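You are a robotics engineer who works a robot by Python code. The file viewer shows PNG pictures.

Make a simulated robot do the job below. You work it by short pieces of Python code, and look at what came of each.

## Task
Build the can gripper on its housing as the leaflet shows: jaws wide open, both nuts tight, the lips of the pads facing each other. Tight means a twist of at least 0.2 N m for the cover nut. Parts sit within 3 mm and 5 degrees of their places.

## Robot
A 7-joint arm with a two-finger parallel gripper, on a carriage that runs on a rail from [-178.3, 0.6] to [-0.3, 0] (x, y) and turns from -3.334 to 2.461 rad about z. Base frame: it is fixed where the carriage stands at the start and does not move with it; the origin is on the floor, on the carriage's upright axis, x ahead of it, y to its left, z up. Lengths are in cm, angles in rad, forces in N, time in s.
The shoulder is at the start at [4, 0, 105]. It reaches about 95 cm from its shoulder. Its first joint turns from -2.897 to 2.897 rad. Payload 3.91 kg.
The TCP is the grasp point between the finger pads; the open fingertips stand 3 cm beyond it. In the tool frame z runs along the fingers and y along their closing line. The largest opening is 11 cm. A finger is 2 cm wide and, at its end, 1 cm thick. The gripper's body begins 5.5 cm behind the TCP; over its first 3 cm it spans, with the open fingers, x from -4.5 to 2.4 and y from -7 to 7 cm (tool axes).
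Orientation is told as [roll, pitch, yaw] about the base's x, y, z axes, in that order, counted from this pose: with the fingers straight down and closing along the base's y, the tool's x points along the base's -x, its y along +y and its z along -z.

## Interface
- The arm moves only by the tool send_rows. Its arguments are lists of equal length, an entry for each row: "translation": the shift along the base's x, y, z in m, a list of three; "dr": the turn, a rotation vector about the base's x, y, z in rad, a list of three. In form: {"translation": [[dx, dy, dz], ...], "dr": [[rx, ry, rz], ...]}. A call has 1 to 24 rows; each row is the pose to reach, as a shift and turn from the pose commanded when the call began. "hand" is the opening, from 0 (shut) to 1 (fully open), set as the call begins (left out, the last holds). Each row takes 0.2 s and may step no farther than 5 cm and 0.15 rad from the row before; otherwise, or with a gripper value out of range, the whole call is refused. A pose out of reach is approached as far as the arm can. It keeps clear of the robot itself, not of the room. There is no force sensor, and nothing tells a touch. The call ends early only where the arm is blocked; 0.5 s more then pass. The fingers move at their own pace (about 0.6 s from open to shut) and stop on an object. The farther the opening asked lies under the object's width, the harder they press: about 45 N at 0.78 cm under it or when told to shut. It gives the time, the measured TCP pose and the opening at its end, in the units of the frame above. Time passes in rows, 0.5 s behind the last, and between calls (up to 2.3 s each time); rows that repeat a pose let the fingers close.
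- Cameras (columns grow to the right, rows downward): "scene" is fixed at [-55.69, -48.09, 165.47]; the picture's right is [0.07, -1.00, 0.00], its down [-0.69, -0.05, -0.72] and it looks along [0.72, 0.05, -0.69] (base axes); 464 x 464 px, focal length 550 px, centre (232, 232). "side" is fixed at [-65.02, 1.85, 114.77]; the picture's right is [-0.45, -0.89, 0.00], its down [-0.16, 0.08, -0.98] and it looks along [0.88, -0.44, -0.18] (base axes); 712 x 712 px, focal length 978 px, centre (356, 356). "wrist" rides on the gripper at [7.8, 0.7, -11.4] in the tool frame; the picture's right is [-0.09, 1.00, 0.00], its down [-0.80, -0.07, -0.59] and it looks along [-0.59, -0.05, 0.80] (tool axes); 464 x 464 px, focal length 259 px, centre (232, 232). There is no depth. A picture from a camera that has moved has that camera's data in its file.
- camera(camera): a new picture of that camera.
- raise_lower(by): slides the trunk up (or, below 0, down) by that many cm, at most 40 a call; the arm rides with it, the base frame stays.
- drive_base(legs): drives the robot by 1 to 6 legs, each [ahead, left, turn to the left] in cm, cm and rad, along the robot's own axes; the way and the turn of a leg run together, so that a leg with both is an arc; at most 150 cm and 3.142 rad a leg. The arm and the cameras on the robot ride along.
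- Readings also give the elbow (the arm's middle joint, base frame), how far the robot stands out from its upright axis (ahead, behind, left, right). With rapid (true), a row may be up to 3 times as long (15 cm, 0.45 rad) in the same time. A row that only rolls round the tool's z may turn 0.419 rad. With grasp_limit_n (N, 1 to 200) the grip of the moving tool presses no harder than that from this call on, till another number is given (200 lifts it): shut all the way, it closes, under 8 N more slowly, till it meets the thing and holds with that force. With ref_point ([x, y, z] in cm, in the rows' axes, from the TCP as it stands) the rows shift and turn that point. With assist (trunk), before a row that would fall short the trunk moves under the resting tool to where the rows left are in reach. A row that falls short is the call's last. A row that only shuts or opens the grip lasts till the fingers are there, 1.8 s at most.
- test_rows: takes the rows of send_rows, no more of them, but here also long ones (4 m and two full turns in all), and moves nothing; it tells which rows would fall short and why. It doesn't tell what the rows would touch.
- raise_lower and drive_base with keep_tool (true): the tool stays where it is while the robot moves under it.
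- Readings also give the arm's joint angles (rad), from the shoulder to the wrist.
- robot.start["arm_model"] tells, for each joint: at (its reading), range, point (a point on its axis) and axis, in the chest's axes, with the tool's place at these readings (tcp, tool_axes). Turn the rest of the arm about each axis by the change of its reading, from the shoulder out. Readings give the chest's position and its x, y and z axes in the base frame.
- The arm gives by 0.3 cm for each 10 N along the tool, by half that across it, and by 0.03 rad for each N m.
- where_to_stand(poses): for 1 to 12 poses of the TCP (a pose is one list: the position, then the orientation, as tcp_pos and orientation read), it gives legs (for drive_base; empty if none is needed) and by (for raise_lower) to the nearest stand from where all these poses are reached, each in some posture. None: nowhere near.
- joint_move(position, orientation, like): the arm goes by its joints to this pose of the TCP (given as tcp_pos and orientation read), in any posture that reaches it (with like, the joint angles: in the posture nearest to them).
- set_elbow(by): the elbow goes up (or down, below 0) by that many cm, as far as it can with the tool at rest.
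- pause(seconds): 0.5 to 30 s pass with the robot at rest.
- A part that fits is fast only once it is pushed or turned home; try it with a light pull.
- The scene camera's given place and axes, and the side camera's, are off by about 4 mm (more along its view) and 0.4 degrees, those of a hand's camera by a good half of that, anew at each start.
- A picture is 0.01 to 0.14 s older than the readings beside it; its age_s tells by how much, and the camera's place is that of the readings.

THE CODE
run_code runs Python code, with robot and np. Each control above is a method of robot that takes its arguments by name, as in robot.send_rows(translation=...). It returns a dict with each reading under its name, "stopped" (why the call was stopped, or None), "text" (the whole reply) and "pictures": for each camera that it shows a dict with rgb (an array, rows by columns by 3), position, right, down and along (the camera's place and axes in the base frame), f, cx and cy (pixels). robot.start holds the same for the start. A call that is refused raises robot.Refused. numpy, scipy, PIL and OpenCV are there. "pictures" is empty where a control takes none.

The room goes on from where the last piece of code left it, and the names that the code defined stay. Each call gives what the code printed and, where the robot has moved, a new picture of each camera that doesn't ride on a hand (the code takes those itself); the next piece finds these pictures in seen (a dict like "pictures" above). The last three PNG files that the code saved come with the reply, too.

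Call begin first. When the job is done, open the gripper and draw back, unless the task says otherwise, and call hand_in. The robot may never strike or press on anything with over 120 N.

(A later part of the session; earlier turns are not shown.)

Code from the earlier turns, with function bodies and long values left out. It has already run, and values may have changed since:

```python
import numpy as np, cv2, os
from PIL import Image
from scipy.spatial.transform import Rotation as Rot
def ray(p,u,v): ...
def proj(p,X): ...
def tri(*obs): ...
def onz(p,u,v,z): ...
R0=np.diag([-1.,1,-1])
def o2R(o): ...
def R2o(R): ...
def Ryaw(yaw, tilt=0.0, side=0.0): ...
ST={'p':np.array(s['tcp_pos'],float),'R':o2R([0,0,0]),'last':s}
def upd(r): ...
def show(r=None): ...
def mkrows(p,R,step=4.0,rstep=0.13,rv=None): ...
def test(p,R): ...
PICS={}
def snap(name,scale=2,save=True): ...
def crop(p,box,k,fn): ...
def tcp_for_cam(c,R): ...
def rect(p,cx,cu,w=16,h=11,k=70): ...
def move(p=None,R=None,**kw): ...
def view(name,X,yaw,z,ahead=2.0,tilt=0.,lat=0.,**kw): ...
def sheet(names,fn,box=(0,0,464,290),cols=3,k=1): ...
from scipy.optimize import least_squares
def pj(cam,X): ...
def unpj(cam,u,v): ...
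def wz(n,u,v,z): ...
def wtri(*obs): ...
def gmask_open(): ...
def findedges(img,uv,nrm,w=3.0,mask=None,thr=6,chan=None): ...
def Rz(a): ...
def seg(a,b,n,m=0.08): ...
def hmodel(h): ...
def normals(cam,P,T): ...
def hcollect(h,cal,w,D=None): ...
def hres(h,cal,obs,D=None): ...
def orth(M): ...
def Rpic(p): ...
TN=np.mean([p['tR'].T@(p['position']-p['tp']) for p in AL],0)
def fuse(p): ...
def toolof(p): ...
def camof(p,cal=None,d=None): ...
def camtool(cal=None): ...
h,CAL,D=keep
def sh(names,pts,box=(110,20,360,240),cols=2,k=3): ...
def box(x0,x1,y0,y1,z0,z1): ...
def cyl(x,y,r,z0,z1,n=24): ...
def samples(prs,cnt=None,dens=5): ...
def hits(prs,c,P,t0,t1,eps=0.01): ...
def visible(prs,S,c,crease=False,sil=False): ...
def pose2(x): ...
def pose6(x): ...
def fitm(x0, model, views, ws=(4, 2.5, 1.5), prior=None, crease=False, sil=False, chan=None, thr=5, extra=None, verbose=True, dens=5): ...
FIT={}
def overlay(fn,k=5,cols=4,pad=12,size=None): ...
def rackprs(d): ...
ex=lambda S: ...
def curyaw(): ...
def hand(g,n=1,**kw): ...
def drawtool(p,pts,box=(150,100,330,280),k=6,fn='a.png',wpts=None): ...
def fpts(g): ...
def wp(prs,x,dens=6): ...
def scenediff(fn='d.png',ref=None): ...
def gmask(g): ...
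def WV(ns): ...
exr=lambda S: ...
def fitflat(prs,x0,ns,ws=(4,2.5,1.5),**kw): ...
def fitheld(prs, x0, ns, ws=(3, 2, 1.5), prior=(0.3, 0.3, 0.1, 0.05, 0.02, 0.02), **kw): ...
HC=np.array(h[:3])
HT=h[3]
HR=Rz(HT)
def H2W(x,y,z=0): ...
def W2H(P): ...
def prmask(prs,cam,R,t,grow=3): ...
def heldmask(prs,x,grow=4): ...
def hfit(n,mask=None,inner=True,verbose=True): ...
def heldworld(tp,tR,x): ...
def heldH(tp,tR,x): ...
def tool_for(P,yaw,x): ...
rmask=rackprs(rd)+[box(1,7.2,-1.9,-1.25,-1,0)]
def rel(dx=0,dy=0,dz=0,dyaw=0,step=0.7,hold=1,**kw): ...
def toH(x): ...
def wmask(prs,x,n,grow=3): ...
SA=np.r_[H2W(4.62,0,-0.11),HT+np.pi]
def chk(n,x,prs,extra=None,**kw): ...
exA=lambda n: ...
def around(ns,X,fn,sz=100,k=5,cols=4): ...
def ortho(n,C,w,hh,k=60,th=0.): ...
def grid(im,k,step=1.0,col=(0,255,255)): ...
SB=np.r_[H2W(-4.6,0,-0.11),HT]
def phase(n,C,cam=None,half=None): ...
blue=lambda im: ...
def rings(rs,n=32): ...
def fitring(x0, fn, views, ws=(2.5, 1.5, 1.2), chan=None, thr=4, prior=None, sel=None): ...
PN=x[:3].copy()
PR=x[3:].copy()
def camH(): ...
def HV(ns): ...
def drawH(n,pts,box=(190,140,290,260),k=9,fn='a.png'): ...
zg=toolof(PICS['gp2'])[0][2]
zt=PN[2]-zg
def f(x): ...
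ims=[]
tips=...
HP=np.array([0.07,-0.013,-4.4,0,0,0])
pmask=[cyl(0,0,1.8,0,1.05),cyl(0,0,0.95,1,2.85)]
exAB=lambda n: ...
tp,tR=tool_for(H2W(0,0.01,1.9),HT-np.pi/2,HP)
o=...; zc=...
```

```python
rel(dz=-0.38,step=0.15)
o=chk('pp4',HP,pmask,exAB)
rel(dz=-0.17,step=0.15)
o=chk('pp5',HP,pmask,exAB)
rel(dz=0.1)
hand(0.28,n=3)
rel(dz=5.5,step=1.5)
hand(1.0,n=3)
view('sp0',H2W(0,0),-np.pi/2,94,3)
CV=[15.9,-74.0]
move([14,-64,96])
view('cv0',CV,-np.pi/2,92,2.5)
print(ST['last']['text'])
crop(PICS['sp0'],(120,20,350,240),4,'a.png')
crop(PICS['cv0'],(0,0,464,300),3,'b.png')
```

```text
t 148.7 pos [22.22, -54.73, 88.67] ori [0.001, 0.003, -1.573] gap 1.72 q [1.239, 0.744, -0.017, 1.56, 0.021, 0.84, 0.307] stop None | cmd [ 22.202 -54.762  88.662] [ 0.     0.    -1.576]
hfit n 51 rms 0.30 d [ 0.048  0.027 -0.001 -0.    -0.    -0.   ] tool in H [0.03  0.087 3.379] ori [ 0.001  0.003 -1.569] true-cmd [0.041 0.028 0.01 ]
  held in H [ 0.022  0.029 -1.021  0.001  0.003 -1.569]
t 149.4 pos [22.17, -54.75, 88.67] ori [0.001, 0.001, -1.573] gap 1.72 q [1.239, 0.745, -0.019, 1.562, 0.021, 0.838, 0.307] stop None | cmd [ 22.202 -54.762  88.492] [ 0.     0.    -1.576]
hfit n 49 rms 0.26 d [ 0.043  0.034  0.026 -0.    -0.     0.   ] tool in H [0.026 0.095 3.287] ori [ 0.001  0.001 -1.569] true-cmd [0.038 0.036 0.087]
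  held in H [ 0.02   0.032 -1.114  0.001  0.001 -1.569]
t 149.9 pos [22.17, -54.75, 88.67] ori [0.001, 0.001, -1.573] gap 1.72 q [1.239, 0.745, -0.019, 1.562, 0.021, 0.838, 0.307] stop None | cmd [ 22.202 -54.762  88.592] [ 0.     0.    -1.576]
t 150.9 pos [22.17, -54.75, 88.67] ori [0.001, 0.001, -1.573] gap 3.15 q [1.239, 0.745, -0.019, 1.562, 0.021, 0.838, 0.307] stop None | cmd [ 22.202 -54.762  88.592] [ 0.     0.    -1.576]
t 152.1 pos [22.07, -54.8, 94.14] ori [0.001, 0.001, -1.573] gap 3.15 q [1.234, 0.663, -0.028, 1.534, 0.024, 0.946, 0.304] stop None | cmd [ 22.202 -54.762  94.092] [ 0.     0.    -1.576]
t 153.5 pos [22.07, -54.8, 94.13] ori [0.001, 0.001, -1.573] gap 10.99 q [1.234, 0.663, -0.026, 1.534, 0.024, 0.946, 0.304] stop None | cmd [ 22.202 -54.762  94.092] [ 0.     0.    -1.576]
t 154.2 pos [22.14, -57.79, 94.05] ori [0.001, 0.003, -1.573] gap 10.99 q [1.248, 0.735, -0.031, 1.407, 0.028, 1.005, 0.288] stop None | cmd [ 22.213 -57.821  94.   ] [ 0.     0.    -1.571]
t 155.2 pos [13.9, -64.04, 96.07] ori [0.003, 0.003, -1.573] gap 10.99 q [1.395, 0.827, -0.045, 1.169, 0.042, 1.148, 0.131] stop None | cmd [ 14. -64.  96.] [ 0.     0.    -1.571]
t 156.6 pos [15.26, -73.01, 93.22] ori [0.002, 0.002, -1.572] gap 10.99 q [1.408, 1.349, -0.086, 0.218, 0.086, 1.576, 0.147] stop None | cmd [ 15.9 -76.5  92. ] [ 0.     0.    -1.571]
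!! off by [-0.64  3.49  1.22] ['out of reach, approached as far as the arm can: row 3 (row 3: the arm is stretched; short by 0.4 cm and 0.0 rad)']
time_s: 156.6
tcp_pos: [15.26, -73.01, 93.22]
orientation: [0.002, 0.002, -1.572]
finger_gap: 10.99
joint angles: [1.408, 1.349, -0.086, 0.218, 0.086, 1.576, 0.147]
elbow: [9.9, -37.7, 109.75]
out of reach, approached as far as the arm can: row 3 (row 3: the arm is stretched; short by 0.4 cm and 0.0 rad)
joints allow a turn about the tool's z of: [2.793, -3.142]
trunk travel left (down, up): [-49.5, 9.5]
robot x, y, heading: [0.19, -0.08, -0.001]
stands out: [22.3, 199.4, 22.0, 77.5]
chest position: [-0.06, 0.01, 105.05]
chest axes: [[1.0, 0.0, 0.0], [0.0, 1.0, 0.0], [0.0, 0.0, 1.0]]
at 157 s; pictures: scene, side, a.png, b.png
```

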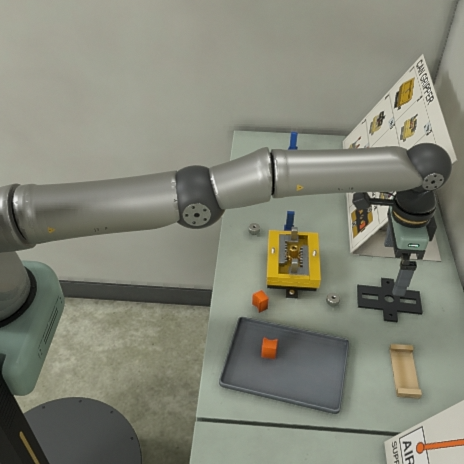

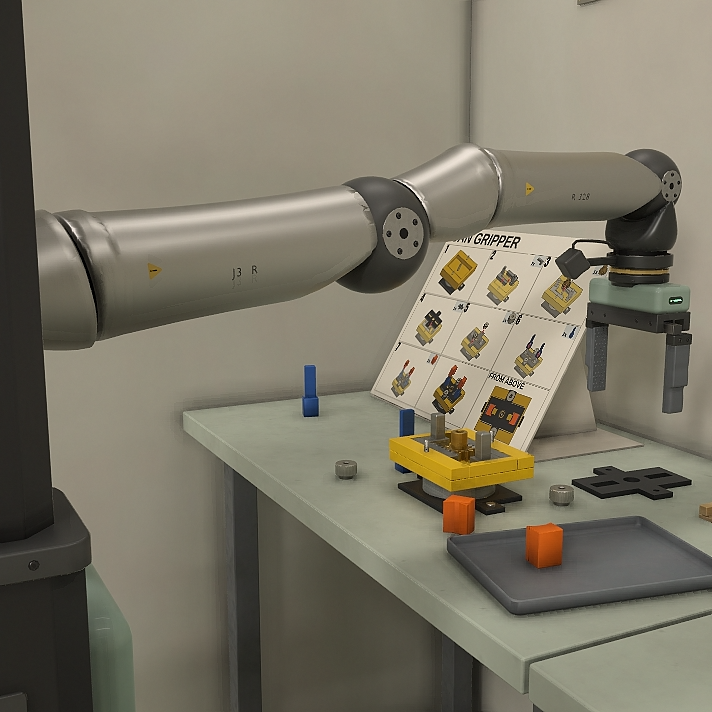

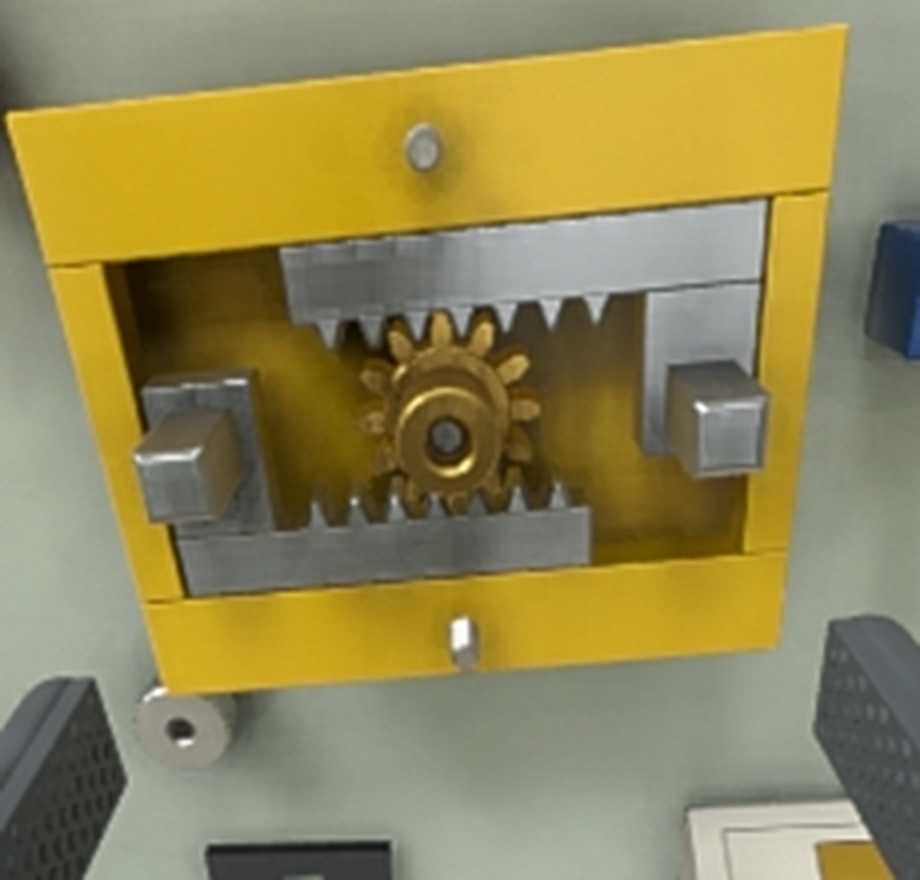

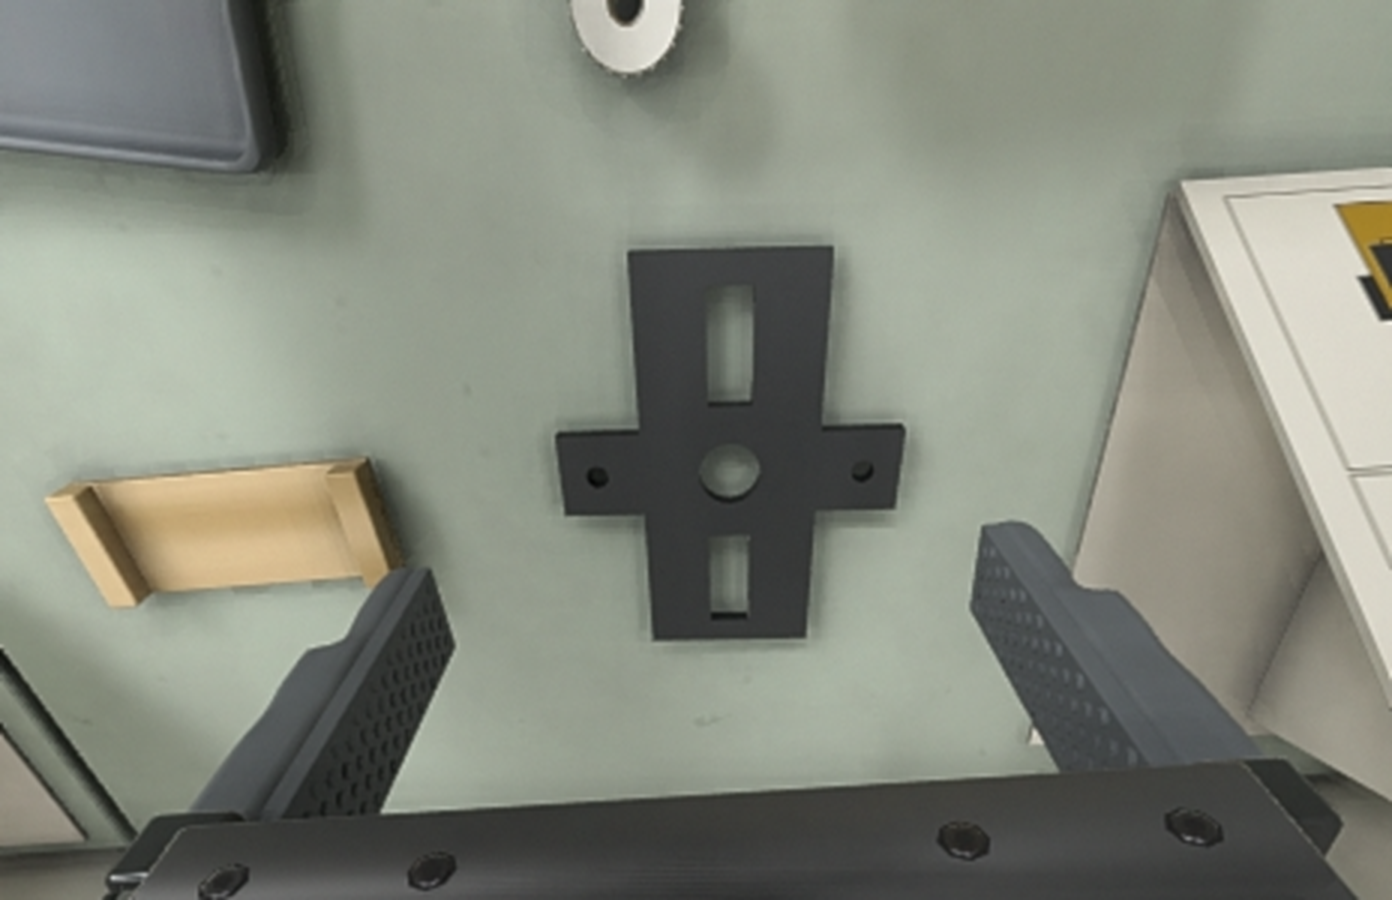

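```python
p=PICS['cv0'];pp_,RR=toolof(p);ST['p']=pp_.copy();print(pp_)
def resync(ns):
    e=np.mean([(PICS[n]['tp']+PICS[n]['position']-toolof(PICS[n])[1]@TN)/2-PICS[n]['cp'] for n in ns],0)
    er=np.mean([Rot.from_matrix(toolof(PICS[n])[1]@PICS[n]['cR'].T).as_rotvec() for n in ns],0)
    print('offset',e,er);ST['p']=ST['p']+e
    for n in ns: PICS[n]['cp']=PICS[n]['cp']+e;PICS[n].pop('fp',None)
    return e,er
def at(name,p,yaw,tilt=0.,**kw):
    move(p,Ryaw(yaw,tilt),hold=1,**kw);return snap(name,save=False)
at('cv1',[15.5,-71.5,88],-np.pi/2)
at('cv2',[15,-71,89],-0.6)
at('cv3',[16,-70.5,89],0.2)
at('cv4',[14,-70.5,89],0.9)
at('cv5',[13,-70,90],-0.7,0.3)
at('cv6',[12,-71,90],-2.3)
CVN=['cv1','cv2','cv3','cv4','cv5','cv6']
resync(CVN)
sheet(CVN,'a.png',box=(60,20,400,290),cols=3,k=2)
print(wz('cv0',730/3,471/3,80.45),wz('cv0',597/3,477/3,80.45),wz('cv0',862/3,470/3,80.45),wz('cv0',629/3,252/3,80.45),wz('cv0',833/3,247/3,80.45),wz('cv0',653/3,640/3,80.45),wz('cv0',806/3,638/3,80.45))
```

```text
[ 15.317 -73.009  93.14 ]
t 157.4 pos [15.55, -71.47, 88.02] ori [0.002, 0.001, -1.574] gap 10.99 q [1.4, 1.208, -0.033, 0.651, 0.035, 1.285, 0.152] stop None | cmd [ 15.5 -71.5  88. ] [ 0.     0.    -1.571]
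t 159.4 pos [15.11, -70.97, 89.02] ori [0.003, 0.001, -0.594] gap 10.99 q [1.454, 1.168, 0.106, 0.709, -0.101, 1.272, -0.784] stop None | cmd [ 15. -71.  89.] [ 0.   0.  -0.6]
t 161.2 pos [16.03, -70.59, 89.02] ori [0.004, 0.003, 0.203] gap 10.99 q [1.48, 1.159, 0.225, 0.737, -0.218, 1.265, -1.524] stop None | cmd [ 16.  -70.5  89. ] [0.  0.  0.2]
t 162.8 pos [13.99, -70.5, 88.95] ori [0.003, 0.0, 0.903] gap 10.99 q [1.562, 1.155, 0.37, 0.773, -0.36, 1.26, -2.196] stop None | cmd [ 14.  -70.5  89. ] [0.  0.  0.9]
t 165.7 pos [13.02, -69.97, 90.18] ori [0.001, -0.302, -0.703] gap 10.99 q [1.606, 0.955, 0.19, 1.143, 0.082, 0.841, -0.855] stop None | cmd [ 13. -70.  90.] [ 0.  -0.3 -0.7]
t 168.8 pos [12.01, -70.98, 89.96] ori [0.001, -0.002, -2.304] gap 10.99 q [1.356, 1.141, -0.286, 0.754, 0.271, 1.272, 0.745] stop None | cmd [ 12. -71.  90.] [ 0.   0.  -2.3]
offset [0.079 0.033 0.016] [ 0.001  0.001 -0.   ]
[ 16.123 -74.12   80.45 ] [ 11.881 -73.935  80.45 ] [ 20.302 -74.464  80.45 ] [ 13.779 -67.801  80.45 ] [ 19.289 -68.177  80.45 ] [ 12.912 -80.198  80.45 ] [ 18.496 -80.617  80.45 ]
at 169 s; pictures: scene, side
```

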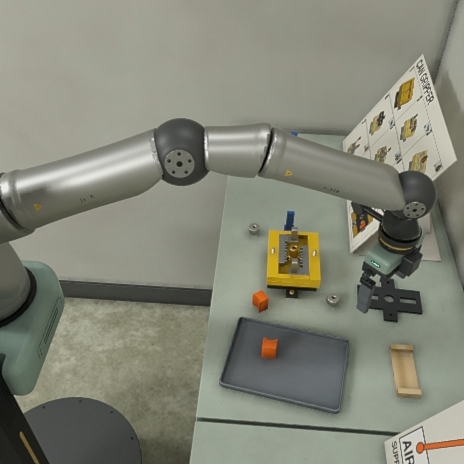

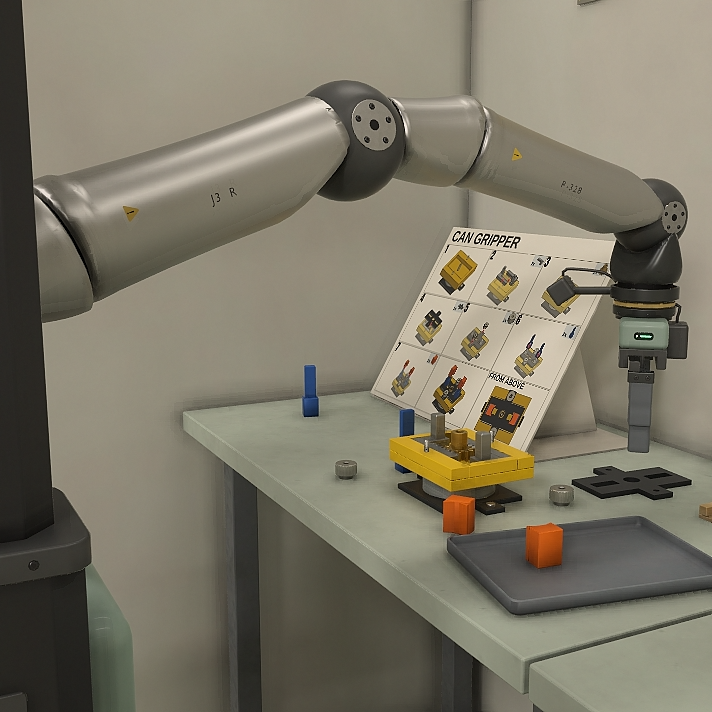

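```python
def covprs(d):
    L,W,ew,el,s0,s1,sw,t=d
    return [box(-L,L,sw,W,-t,0),box(-L,L,-W,-sw,-t,0),box(s1,L,-sw,sw,-t,0),box(-L,-s1,-sw,sw,-t,0),box(-s0,s0,-sw,sw,-t,0),box(-ew,ew,W,el,-t,0),box(-ew,ew,-el,-W,-t,0)]
cd=[6.22,2.78,1.25,5.4,2.1,5.3,0.7,0.45]
ns=['cv0']+CVN
def m(x): return covprs(x[4:]),[pose2(x[:4])]*len(ns)
x=fitm([16.12,-74.17,80.45,-np.pi/2-0.066]+cd,m,WV(ns),ws=(3,2,1.5),thr=10);print(x,FIT['sd']);overlay('a.png',k=2,pad=4)
CVP=x[:4].copy();cd=x[4:].copy()
Image.fromarray(np.vstack([grid(ortho(n,CVP[:3],13,11.5,60,CVP[3]),60) for n in('cv0','cv3')])).save('b.png')
```

```text
rms [(0.18, 312), (0.42, 317), (0.11, 294), (0.17, 322), (0.14, 312), (0.22, 315), (0.2, 275)]
[ 16.101 -74.18   80.552  -1.639   6.188   2.792   1.295   5.389   2.098   5.338   0.671   0.545] [0.002 0.003 0.008 0.    0.004 0.003 0.004 0.005 0.008 0.008 0.004 0.015]
at 169 s; pictures: a.png, b.png
```

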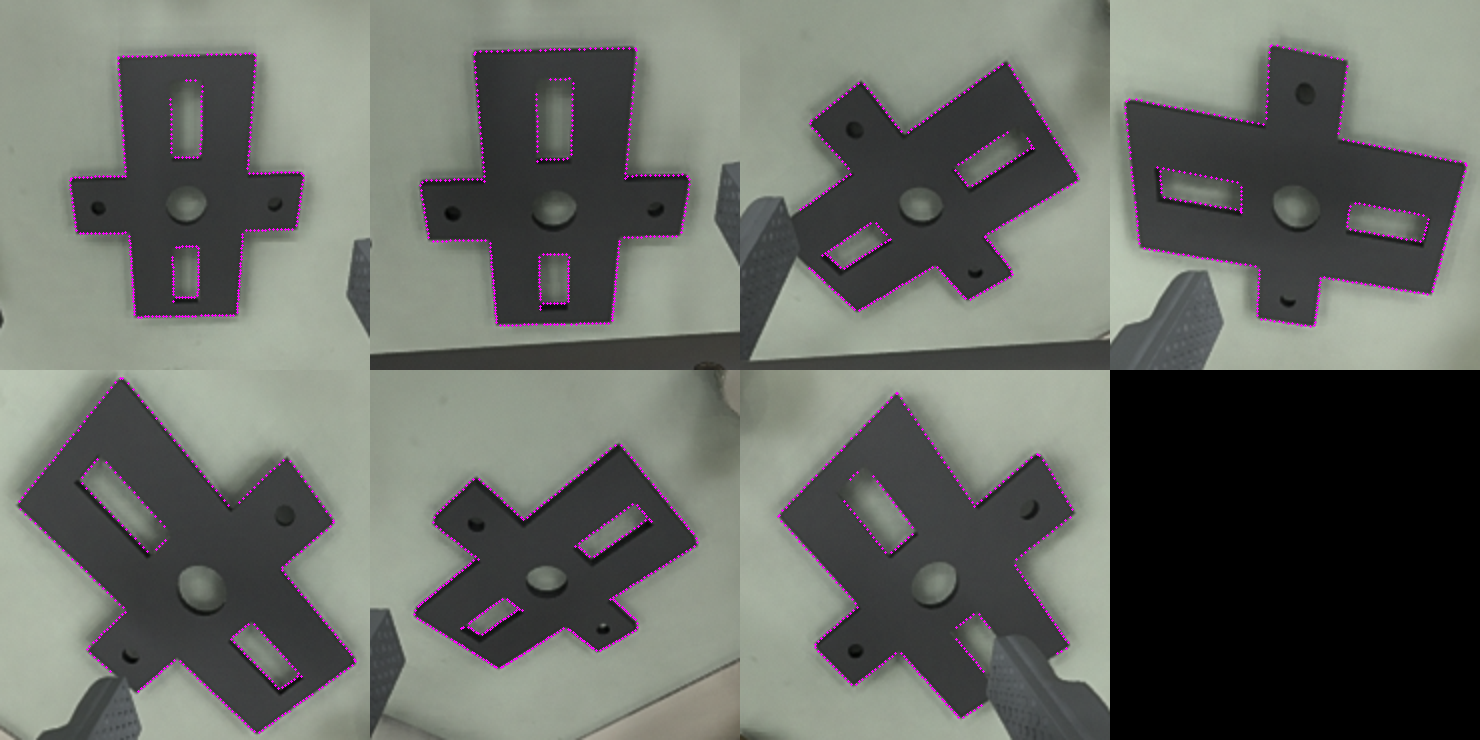

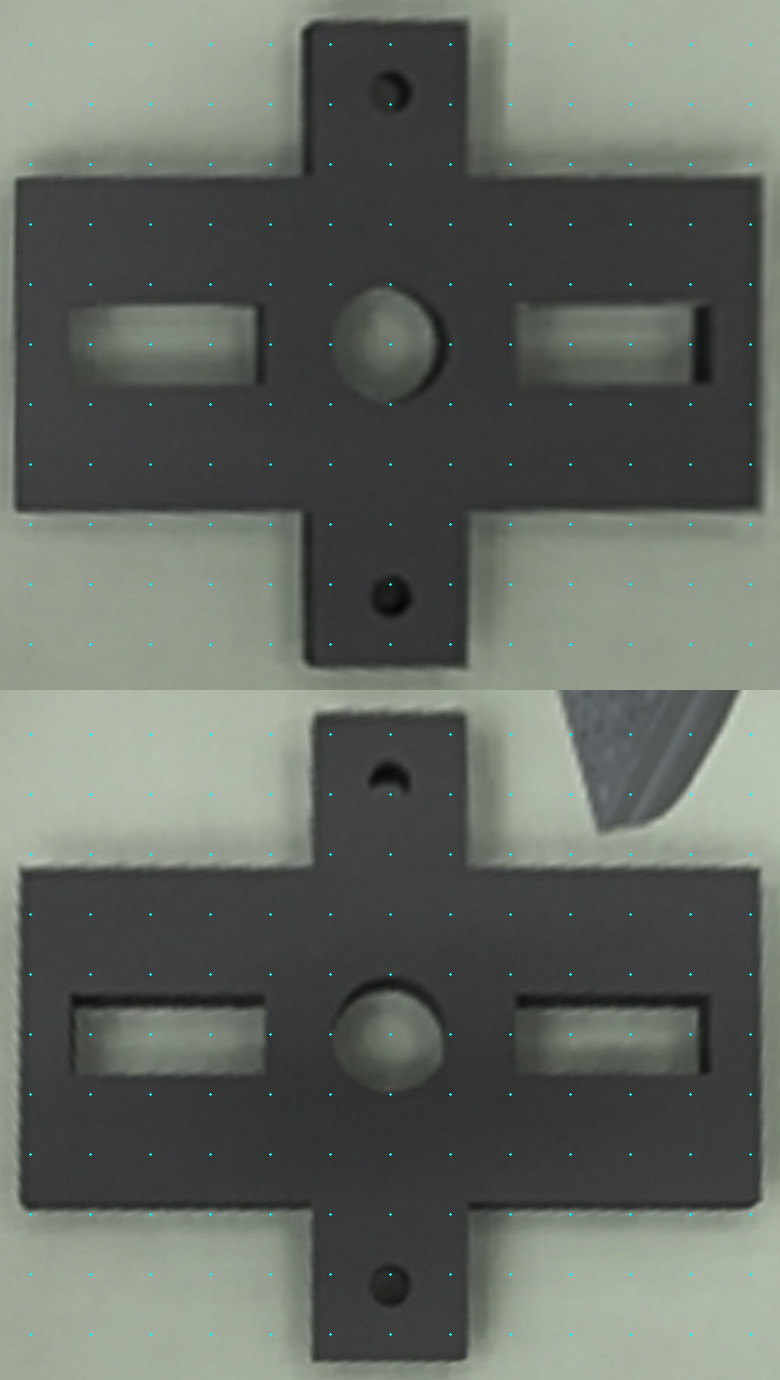

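```python
G=CVP[:3]+Rz(CVP[3])@[-2.6,0,0];print(G)
move([G[0],G[1],88],Ryaw(CVP[3]),hand=0.64,hold=2)
move([G[0],G[1],84.2],step=1.2,hold=1)
snap('gc0',save=False)
x=fitflat(covprs(cd),CVP,['gc0'],thr=10);print(x,CVP)
assert np.linalg.norm(x[:2]-CVP[:2])<0.2
move([G[0],G[1],83.1],step=0.4,hold=1)
snap('gc1',save=False)
print(fitflat(covprs(cd),CVP,['gc1'],thr=10))
HCv=np.array([2.6,0,-2.55,0,0,0])
print(fitheld(covprs(cd),HCv,['gc1'],thr=10,prior=(0.3,0.3,0.2,0.05,0.002,0.002)))
crop(PICS['gc1'],(100,60,380,290),4,'a.png')
```

```text
[ 16.276 -71.586  80.552]
t 170.5 pos [16.23, -71.57, 87.87] ori [-0.001, -0.001, -1.639] gap 6.98 q [1.346, 1.223, -0.182, 0.63, 0.175, 1.297, 0.183] stop None | cmd [ 16.276 -71.586  88.   ] [ 0.     0.    -1.639]
t 171.7 pos [16.2, -71.59, 84.06] ori [-0.003, -0.002, -1.644] gap 6.98 q [1.347, 1.271, -0.178, 0.637, 0.178, 1.241, 0.183] stop None | cmd [ 16.276 -71.586  84.2  ] [ 0.     0.    -1.639]
rms [(0.2, 180)]
[ 16.093 -74.083  80.552  -1.64 ] [ 16.101 -74.18   80.552  -1.639]
t 172.6 pos [16.25, -71.56, 83.01] ori [-0.003, -0.002, -1.644] gap 6.98 q [1.347, 1.286, -0.178, 0.637, 0.18, 1.227, 0.183] stop None | cmd [ 16.276 -71.586  83.1  ] [ 0.     0.    -1.639]
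rms [(0.14, 145)]
[ 16.089 -74.133  80.552  -1.64 ]
rms [(0.14, 145)]
[ 2.558  0.016 -2.492  0.003  0.    -0.   ]
at 173 s; pictures: scene, side, a.png
```

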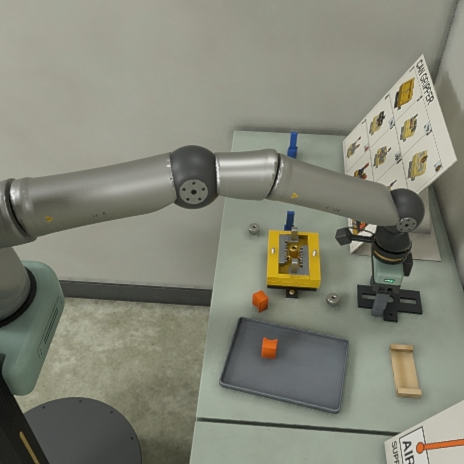

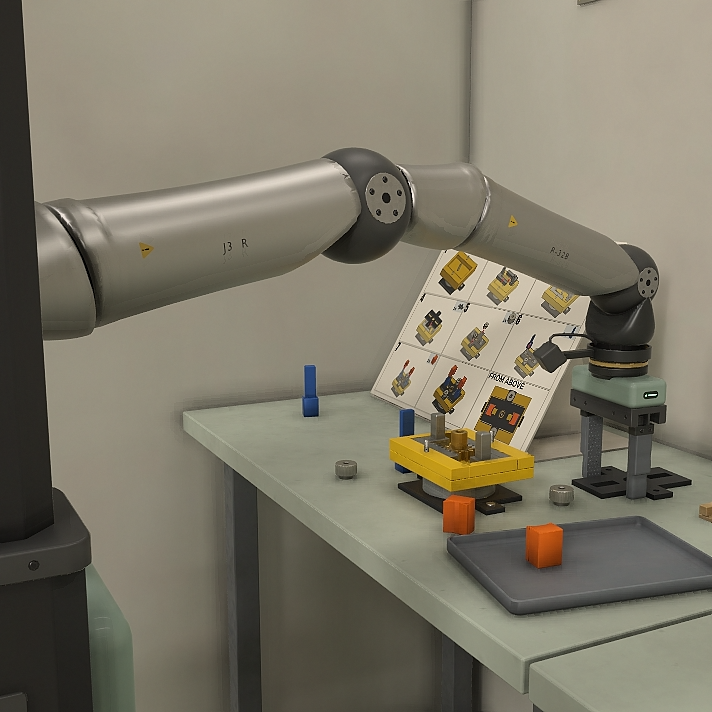

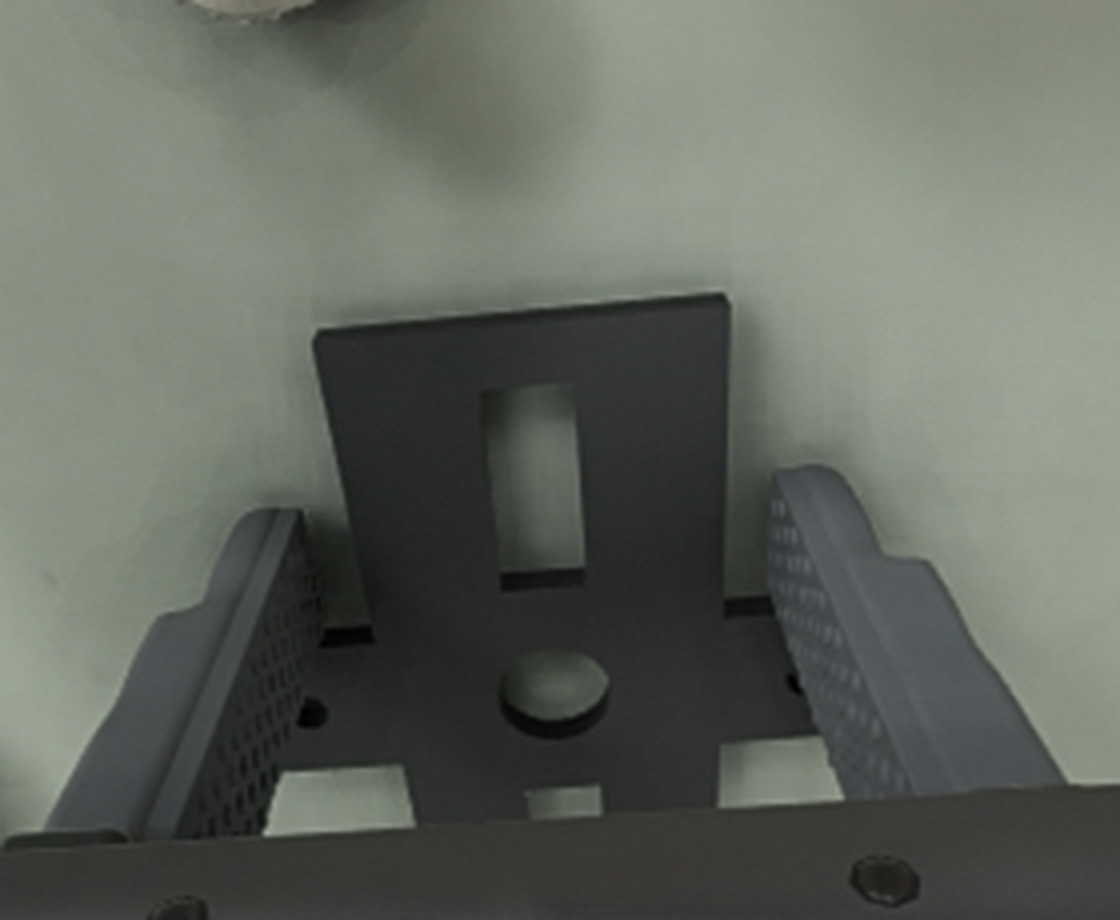

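```python
hand(0,n=6,grasp_limit_n=40)
snap('gc2',save=False)
pr6=(0.3,0.3,0.2,0.05,0.03,0.03)
print(fitheld(covprs(cd),HCv,['gc2'],thr=10,prior=pr6))
rel(dz=1.5,step=0.5)
snap('gc3',save=False)
print(fitheld(covprs(cd),HCv,['gc3'],thr=10,prior=pr6),FIT['sd'])
sheet(['gc2','gc3'],'a.png',box=(140,110,340,280),cols=2,k=4)
```

```text
t 174.4 pos [16.27, -71.56, 83.02] ori [-0.003, -0.002, -1.644] gap 5.59 q [1.347, 1.286, -0.178, 0.637, 0.18, 1.225, 0.183] stop None | cmd [ 16.276 -71.586  83.1  ] [ 0.     0.    -1.639]
rms [(0.14, 114)]
[ 2.555  0.006 -2.501  0.005  0.005 -0.   ]
t 175.3 pos [16.18, -71.53, 84.58] ori [-0.002, 0.0, -1.642] gap 5.59 q [1.347, 1.264, -0.178, 0.642, 0.18, 1.244, 0.183] stop None | cmd [ 16.276 -71.586  84.6  ] [ 0.     0.    -1.639]
rms [(0.16, 103)]
[ 2.55   0.006 -2.499  0.006  0.006 -0.   ] [0.012 0.011 0.028 0.003 0.009 0.006]
at 175 s; pictures: scene, side, a.png
```

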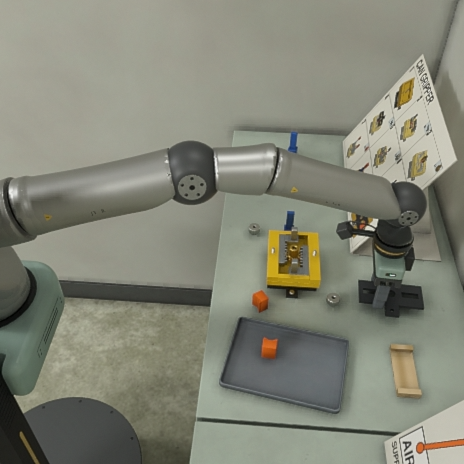

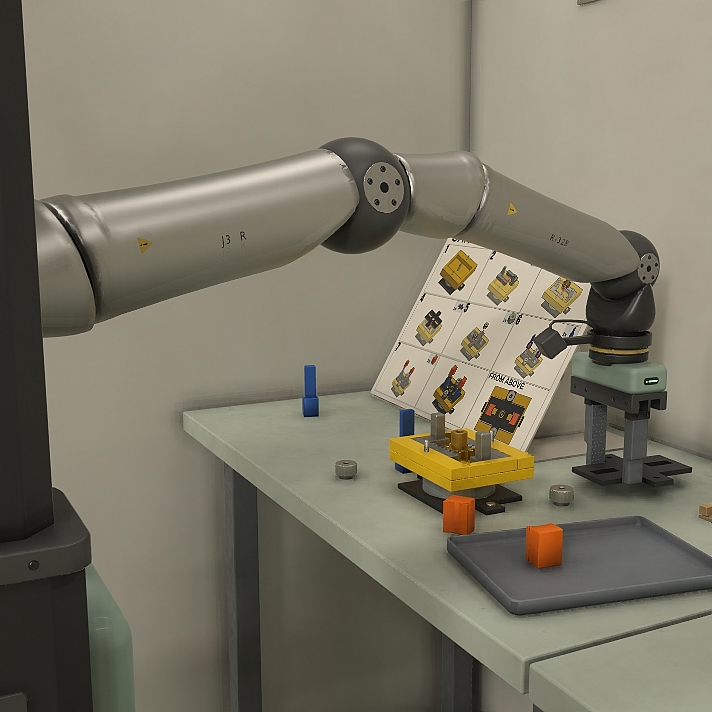

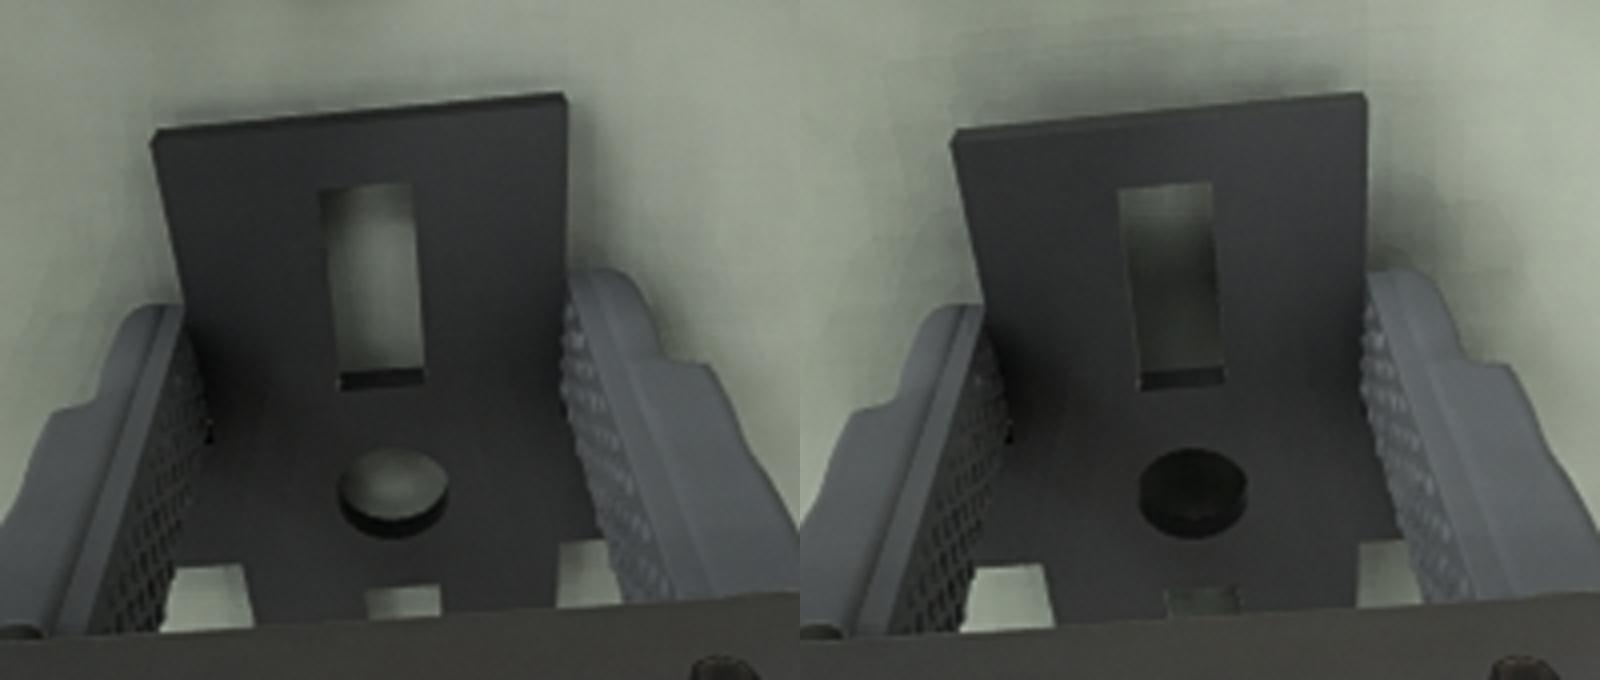

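```python
HCv=np.array([2.553,0.008,-2.497,0.004,0,0])
cmask=[box(-6.2,6.2,-2.8,2.8,-0.55,0),box(-1.3,1.3,-5.4,5.4,-0.55,0)]
move([16.2,-69,89],step=2)
move([16,-60,94],step=3)
tp,tR=tool_for(H2W(0,0.01,3.3+0.55),HT,HCv);print(tp,R2o(tR))
move([tp[0],tp[1],94],tR,rstep=0.1)
move(tp,tR,step=1.0,hold=1)
o=chk('pc0',HCv,cmask,exAB)
print(fitheld(covprs(cd),HCv,['pc0'],thr=10,prior=pr6))
crop(PICS['pc0'],(80,50,400,290),4,'a.png')
```

```text
t 176.4 pos [16.09, -68.94, 88.91] ori [-0.002, -0.002, -1.642] gap 5.59 q [1.319, 1.086, -0.185, 0.883, 0.175, 1.185, 0.169] stop None | cmd [ 16.2 -69.   89. ] [ 0.     0.    -1.639]
t 177.6 pos [15.96, -59.98, 93.92] ori [-0.003, 0.0, -1.642] gap 5.59 q [1.271, 0.752, -0.166, 1.382, 0.131, 1.016, 0.18] stop None | cmd [ 16. -60.  94.] [ 0.     0.    -1.639]
[ 19.66  -54.797  91.64 ] [ 0.     0.    -0.009]
t 181.6 pos [19.66, -54.89, 93.9] ori [0.0, -0.001, -0.011] gap 5.59 q [1.431, 0.656, 0.197, 1.566, -0.148, 0.934, -1.175] stop None | cmd [ 19.66  -54.797  94.   ] [-0.     0.    -0.009]
t 182.6 pos [19.46, -54.81, 91.65] ori [0.002, -0.001, -0.013] gap 5.59 q [1.426, 0.689, 0.188, 1.581, -0.155, 0.887, -1.169] stop None | cmd [ 19.66  -54.797  91.64 ] [ 0.     0.    -0.009]
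hfit n 15 rms 0.23 d [ 0.     0.074  0.011  0.    -0.     0.   ] tool in H [-2.614  0.06   6.366] ori [ 0.001 -0.    -0.007] true-cmd [-0.06   0.049  0.019]
  held in H [-0.061  0.054  3.869  0.001 -0.    -0.003]
rms [(0.32, 120)]
[ 2.551 -0.001 -2.494  0.004  0.    -0.005]
at 183 s; pictures: scene, side, a.png
```

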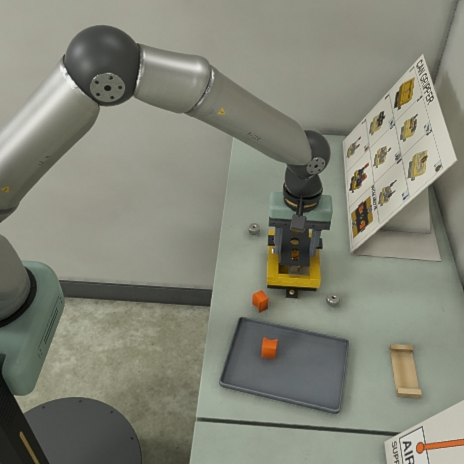

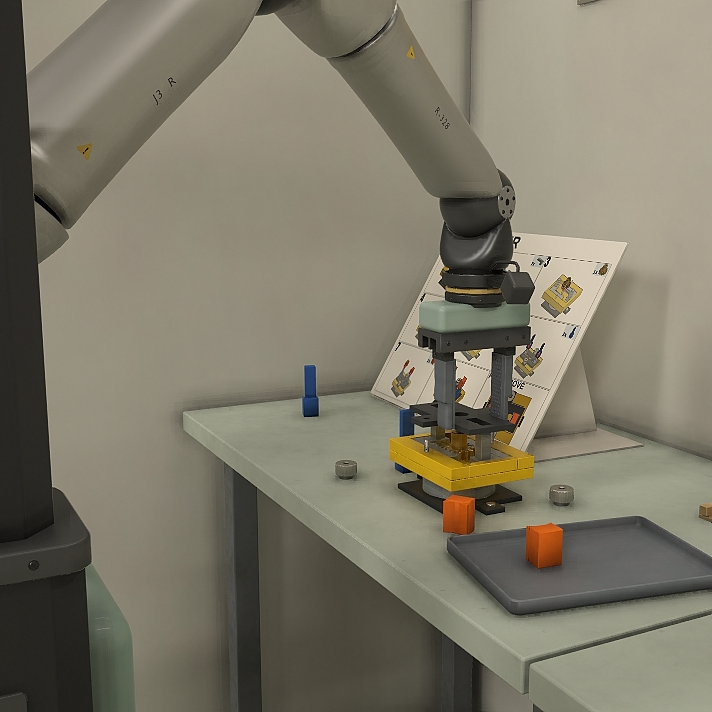

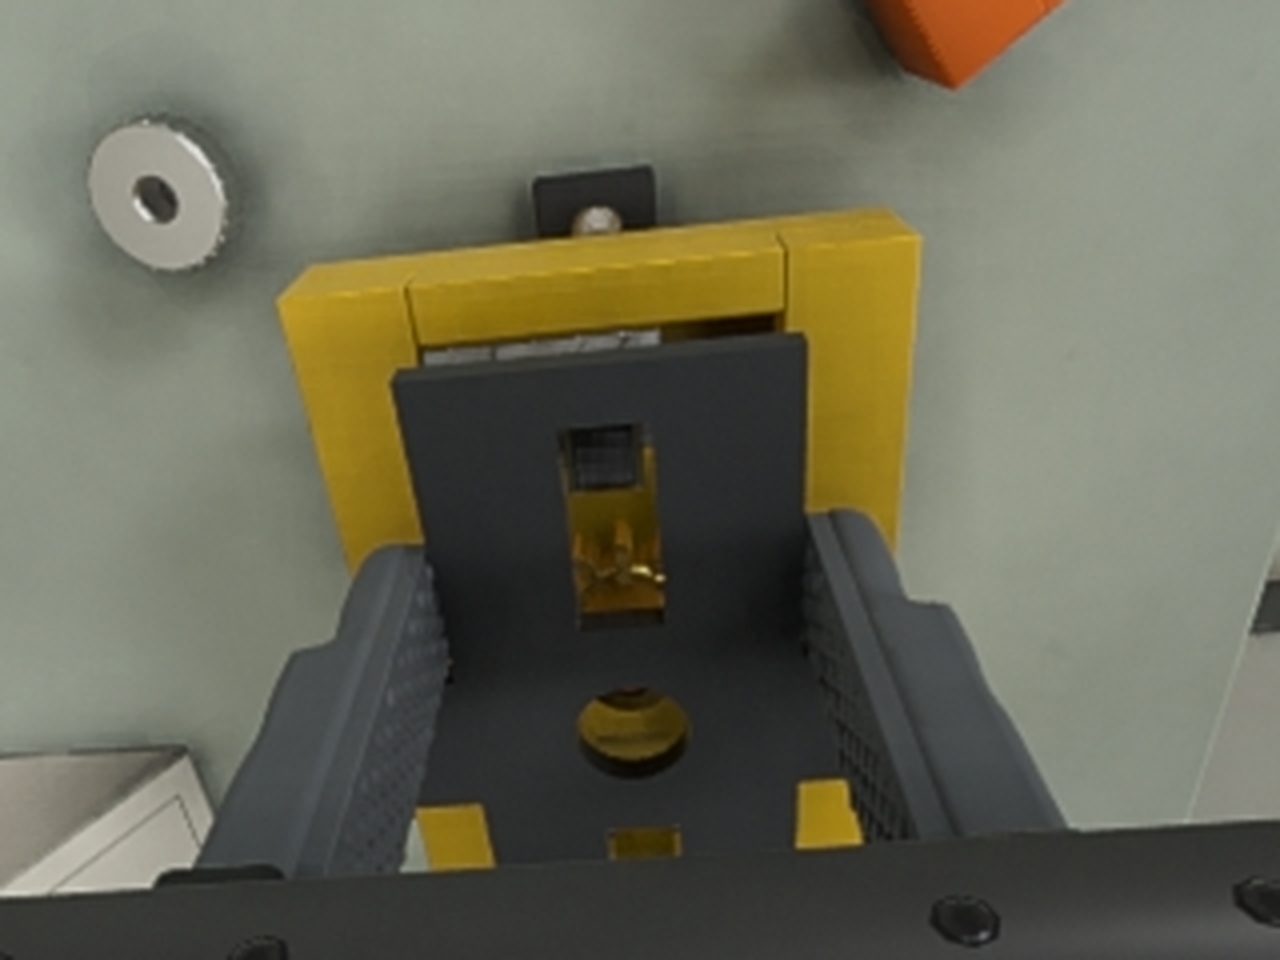

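```python
yel=lambda im:(im[...,0]+im[...,1])/2-im[...,2]
ns=['pp0','pp1','pp2','pp3','pp4','pp5','c10','pi2','pi3']
def m(x): return [box(-h[4],h[4],-h[5],h[5],-x[0],0)],[(HR,HC)]*len(ns)
x=fitm([1.9],m,WV(ns),ws=(3,2,1.5),thr=10,extra=lambda S:S[4]==1);print(x,FIT['sd']);HBT=x[0]
def hmodel2():
    P,T,N,K=hmodel(h);i=K==0
    return np.vstack([P,P[i]-[0,0,HBT]]),np.vstack([T,T[i]]),np.vstack([N,N[i]]),np.r_[K,np.full(i.sum(),2)]
def hfit(n,mask=None,inner=True,verbose=True):
    p=PICS[n];p.pop('d',None);P,T,N,K=hmodel2();d=np.zeros(6);m=gmask(p['gap'])
    if mask is not None: m=m|mask
    for w in(3,2,1.5):
        cam=camof(p,None,d);uv,nr=normals(cam,P,T);facing=((cam[0]-P)*N).sum(1)
        use=np.where(K==0,facing<-0.2,np.where(K==1,(facing>1.5)&inner,facing>1.0))
        e,ok,g=findedges(p['rgb'],uv,nr,w,m,thr=10);ok&=use
        rs=lambda d:((pj(camof(p,None,d),P[ok])-e[ok])*nr[ok]).sum(1)
        o=least_squares(lambda d:np.r_[rs(d),d[:3]*0.5/0.05,d[3:]*0.5/0.001],d,loss='soft_l1',f_scale=0.5);d=o.x
    p['d']=d;tp,tR=toolof(p);tp=tp+d[:3];tR=Rot.from_rotvec(d[3:]).as_matrix()@tR
    if verbose: print('hfit n',ok.sum(),'rms %.2f'%np.sqrt(np.mean(rs(d)**2)),'d',d[:3],'tool in H',W2H(tp),'ori',R2o(HR.T@tR),'true-cmd',tp-p['cp'])
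    return tp,tR
T_=hfit('pc0',heldmask(cmask,HCv),inner=False);print(heldH(*T_,HCv))
```

```text
rms [(0.43, 66), (0.31, 66), (0.3, 66), (0.15, 66), (0.13, 66), (0.13, 66), (0.21, 66), (1.18, 59), (0.56, 114)]
[2.489] [0.012]
hfit n 35 rms 0.32 d [-0.052  0.074  0.006] tool in H [-2.666  0.06   6.361] ori [ 0.001  0.    -0.007] true-cmd [-0.113  0.049  0.014]
[-0.113  0.054  3.863  0.001  0.    -0.003]
at 183 s; pictures: none, as the robot has not moved
```

```python
o=heldH(*T_,HCv)
rel(dx=-0.01-o[0],dy=0.01-o[1],dz=-0.45,dyaw=0.004,step=0.25)
o=chk('pc1',HCv,cmask,inner=False)
rel(dx=(-0.01-o[0])*0.7,dy=(0.01-o[1])*0.7,dz=-0.1,step=0.25)
o=chk('pc2',HCv,cmask,inner=False);zc=o[2]
for dz in(-0.4,-0.5,-0.4):
    rel(dz=dz,step=0.2);zc+=dz
    o=chk('pc3',HCv,cmask,inner=False);x=fitheld(covprs(cd),HCv,['pc3'],thr=10,prior=pr6,verbose=False);print('   inhand',x)
    if o[2]-zc>0.15 or abs(x[5])>0.025: print('resists');break
crop(PICS['pc3'],(80,50,400,290),4,'a.png')
```

```text
t 183.4 pos [19.73, -54.85, 91.13] ori [0.002, 0.001, -0.003] gap 5.59 q [1.424, 0.698, 0.188, 1.581, -0.159, 0.878, -1.175] stop None | cmd [ 19.763 -54.841  91.19 ] [ 0.     0.    -0.005]
hfit n 35 rms 0.28 d [-0.092  0.056  0.007] tool in H [-2.546  0.025  5.887] ori [0.001 0.001 0.002] true-cmd [-0.096  0.057 -0.01 ]
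  held in H [0.004 0.04  3.386 0.001 0.001 0.006]
t 184.2 pos [19.74, -54.95, 91.14] ori [0.002, 0.0, -0.003] gap 5.59 q [1.424, 0.7, 0.188, 1.581, -0.159, 0.878, -1.173] stop None | cmd [ 19.753 -54.862  91.09 ] [ 0.     0.    -0.005]
hfit n 36 rms 0.16 d [-0.083  0.096  0.023] tool in H [-2.533  0.027  5.844] ori [0.001 0.001 0.002] true-cmd [-0.073  0.08   0.047]
  held in H [0.018 0.042 3.345 0.001 0.001 0.006]
t 184.8 pos [19.61, -54.86, 90.58] ori [0.002, 0.001, -0.003] gap 5.59 q [1.422, 0.707, 0.187, 1.581, -0.159, 0.869, -1.173] stop None | cmd [ 19.753 -54.862  90.69 ] [ 0.     0.    -0.005]
hfit n 35 rms 0.30 d [-0.05   0.049  0.023] tool in H [-2.537  0.003  5.382] ori [0.001 0.001 0.001] true-cmd [-0.077  0.056 -0.015]
  held in H [0.015 0.017 2.883 0.001 0.001 0.005]
   inhand [ 2.46   0.004 -2.425  0.006 -0.003 -0.023]
t 185.7 pos [19.77, -54.89, 90.09] ori [0.002, 0.001, -0.003] gap 5.59 q [1.421, 0.714, 0.185, 1.585, -0.161, 0.86, -1.171] stop None | cmd [ 19.753 -54.862  90.19 ] [ 0.     0.    -0.005]
hfit n 35 rms 0.20 d [-0.083  0.065  0.026] tool in H [-2.544  0.008  4.873] ori [0.001 0.001 0.001] true-cmd [-0.084  0.061 -0.024]
  held in H [0.007 0.024 2.373 0.001 0.001 0.005]
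   inhand [ 2.519 -0.011 -2.462  0.004  0.003 -0.008]
t 186.4 pos [19.64, -54.92, 89.75] ori [0.0, 0.001, -0.003] gap 5.59 q [1.421, 0.721, 0.183, 1.587, -0.162, 0.85, -1.171] stop None | cmd [ 19.753 -54.862  89.79 ] [ 0.     0.    -0.005]
hfit n 35 rms 0.16 d [-0.118  0.063 -0.007] tool in H [-2.575  0.005  4.443] ori [0.    0.001 0.001] true-cmd [-0.115  0.058 -0.054]
  held in H [-0.025  0.016  1.942  0.     0.001  0.005]
   inhand [ 2.544 -0.005 -2.492  0.004 -0.     0.004]
at 186 s; pictures: scene, side, a.png
```

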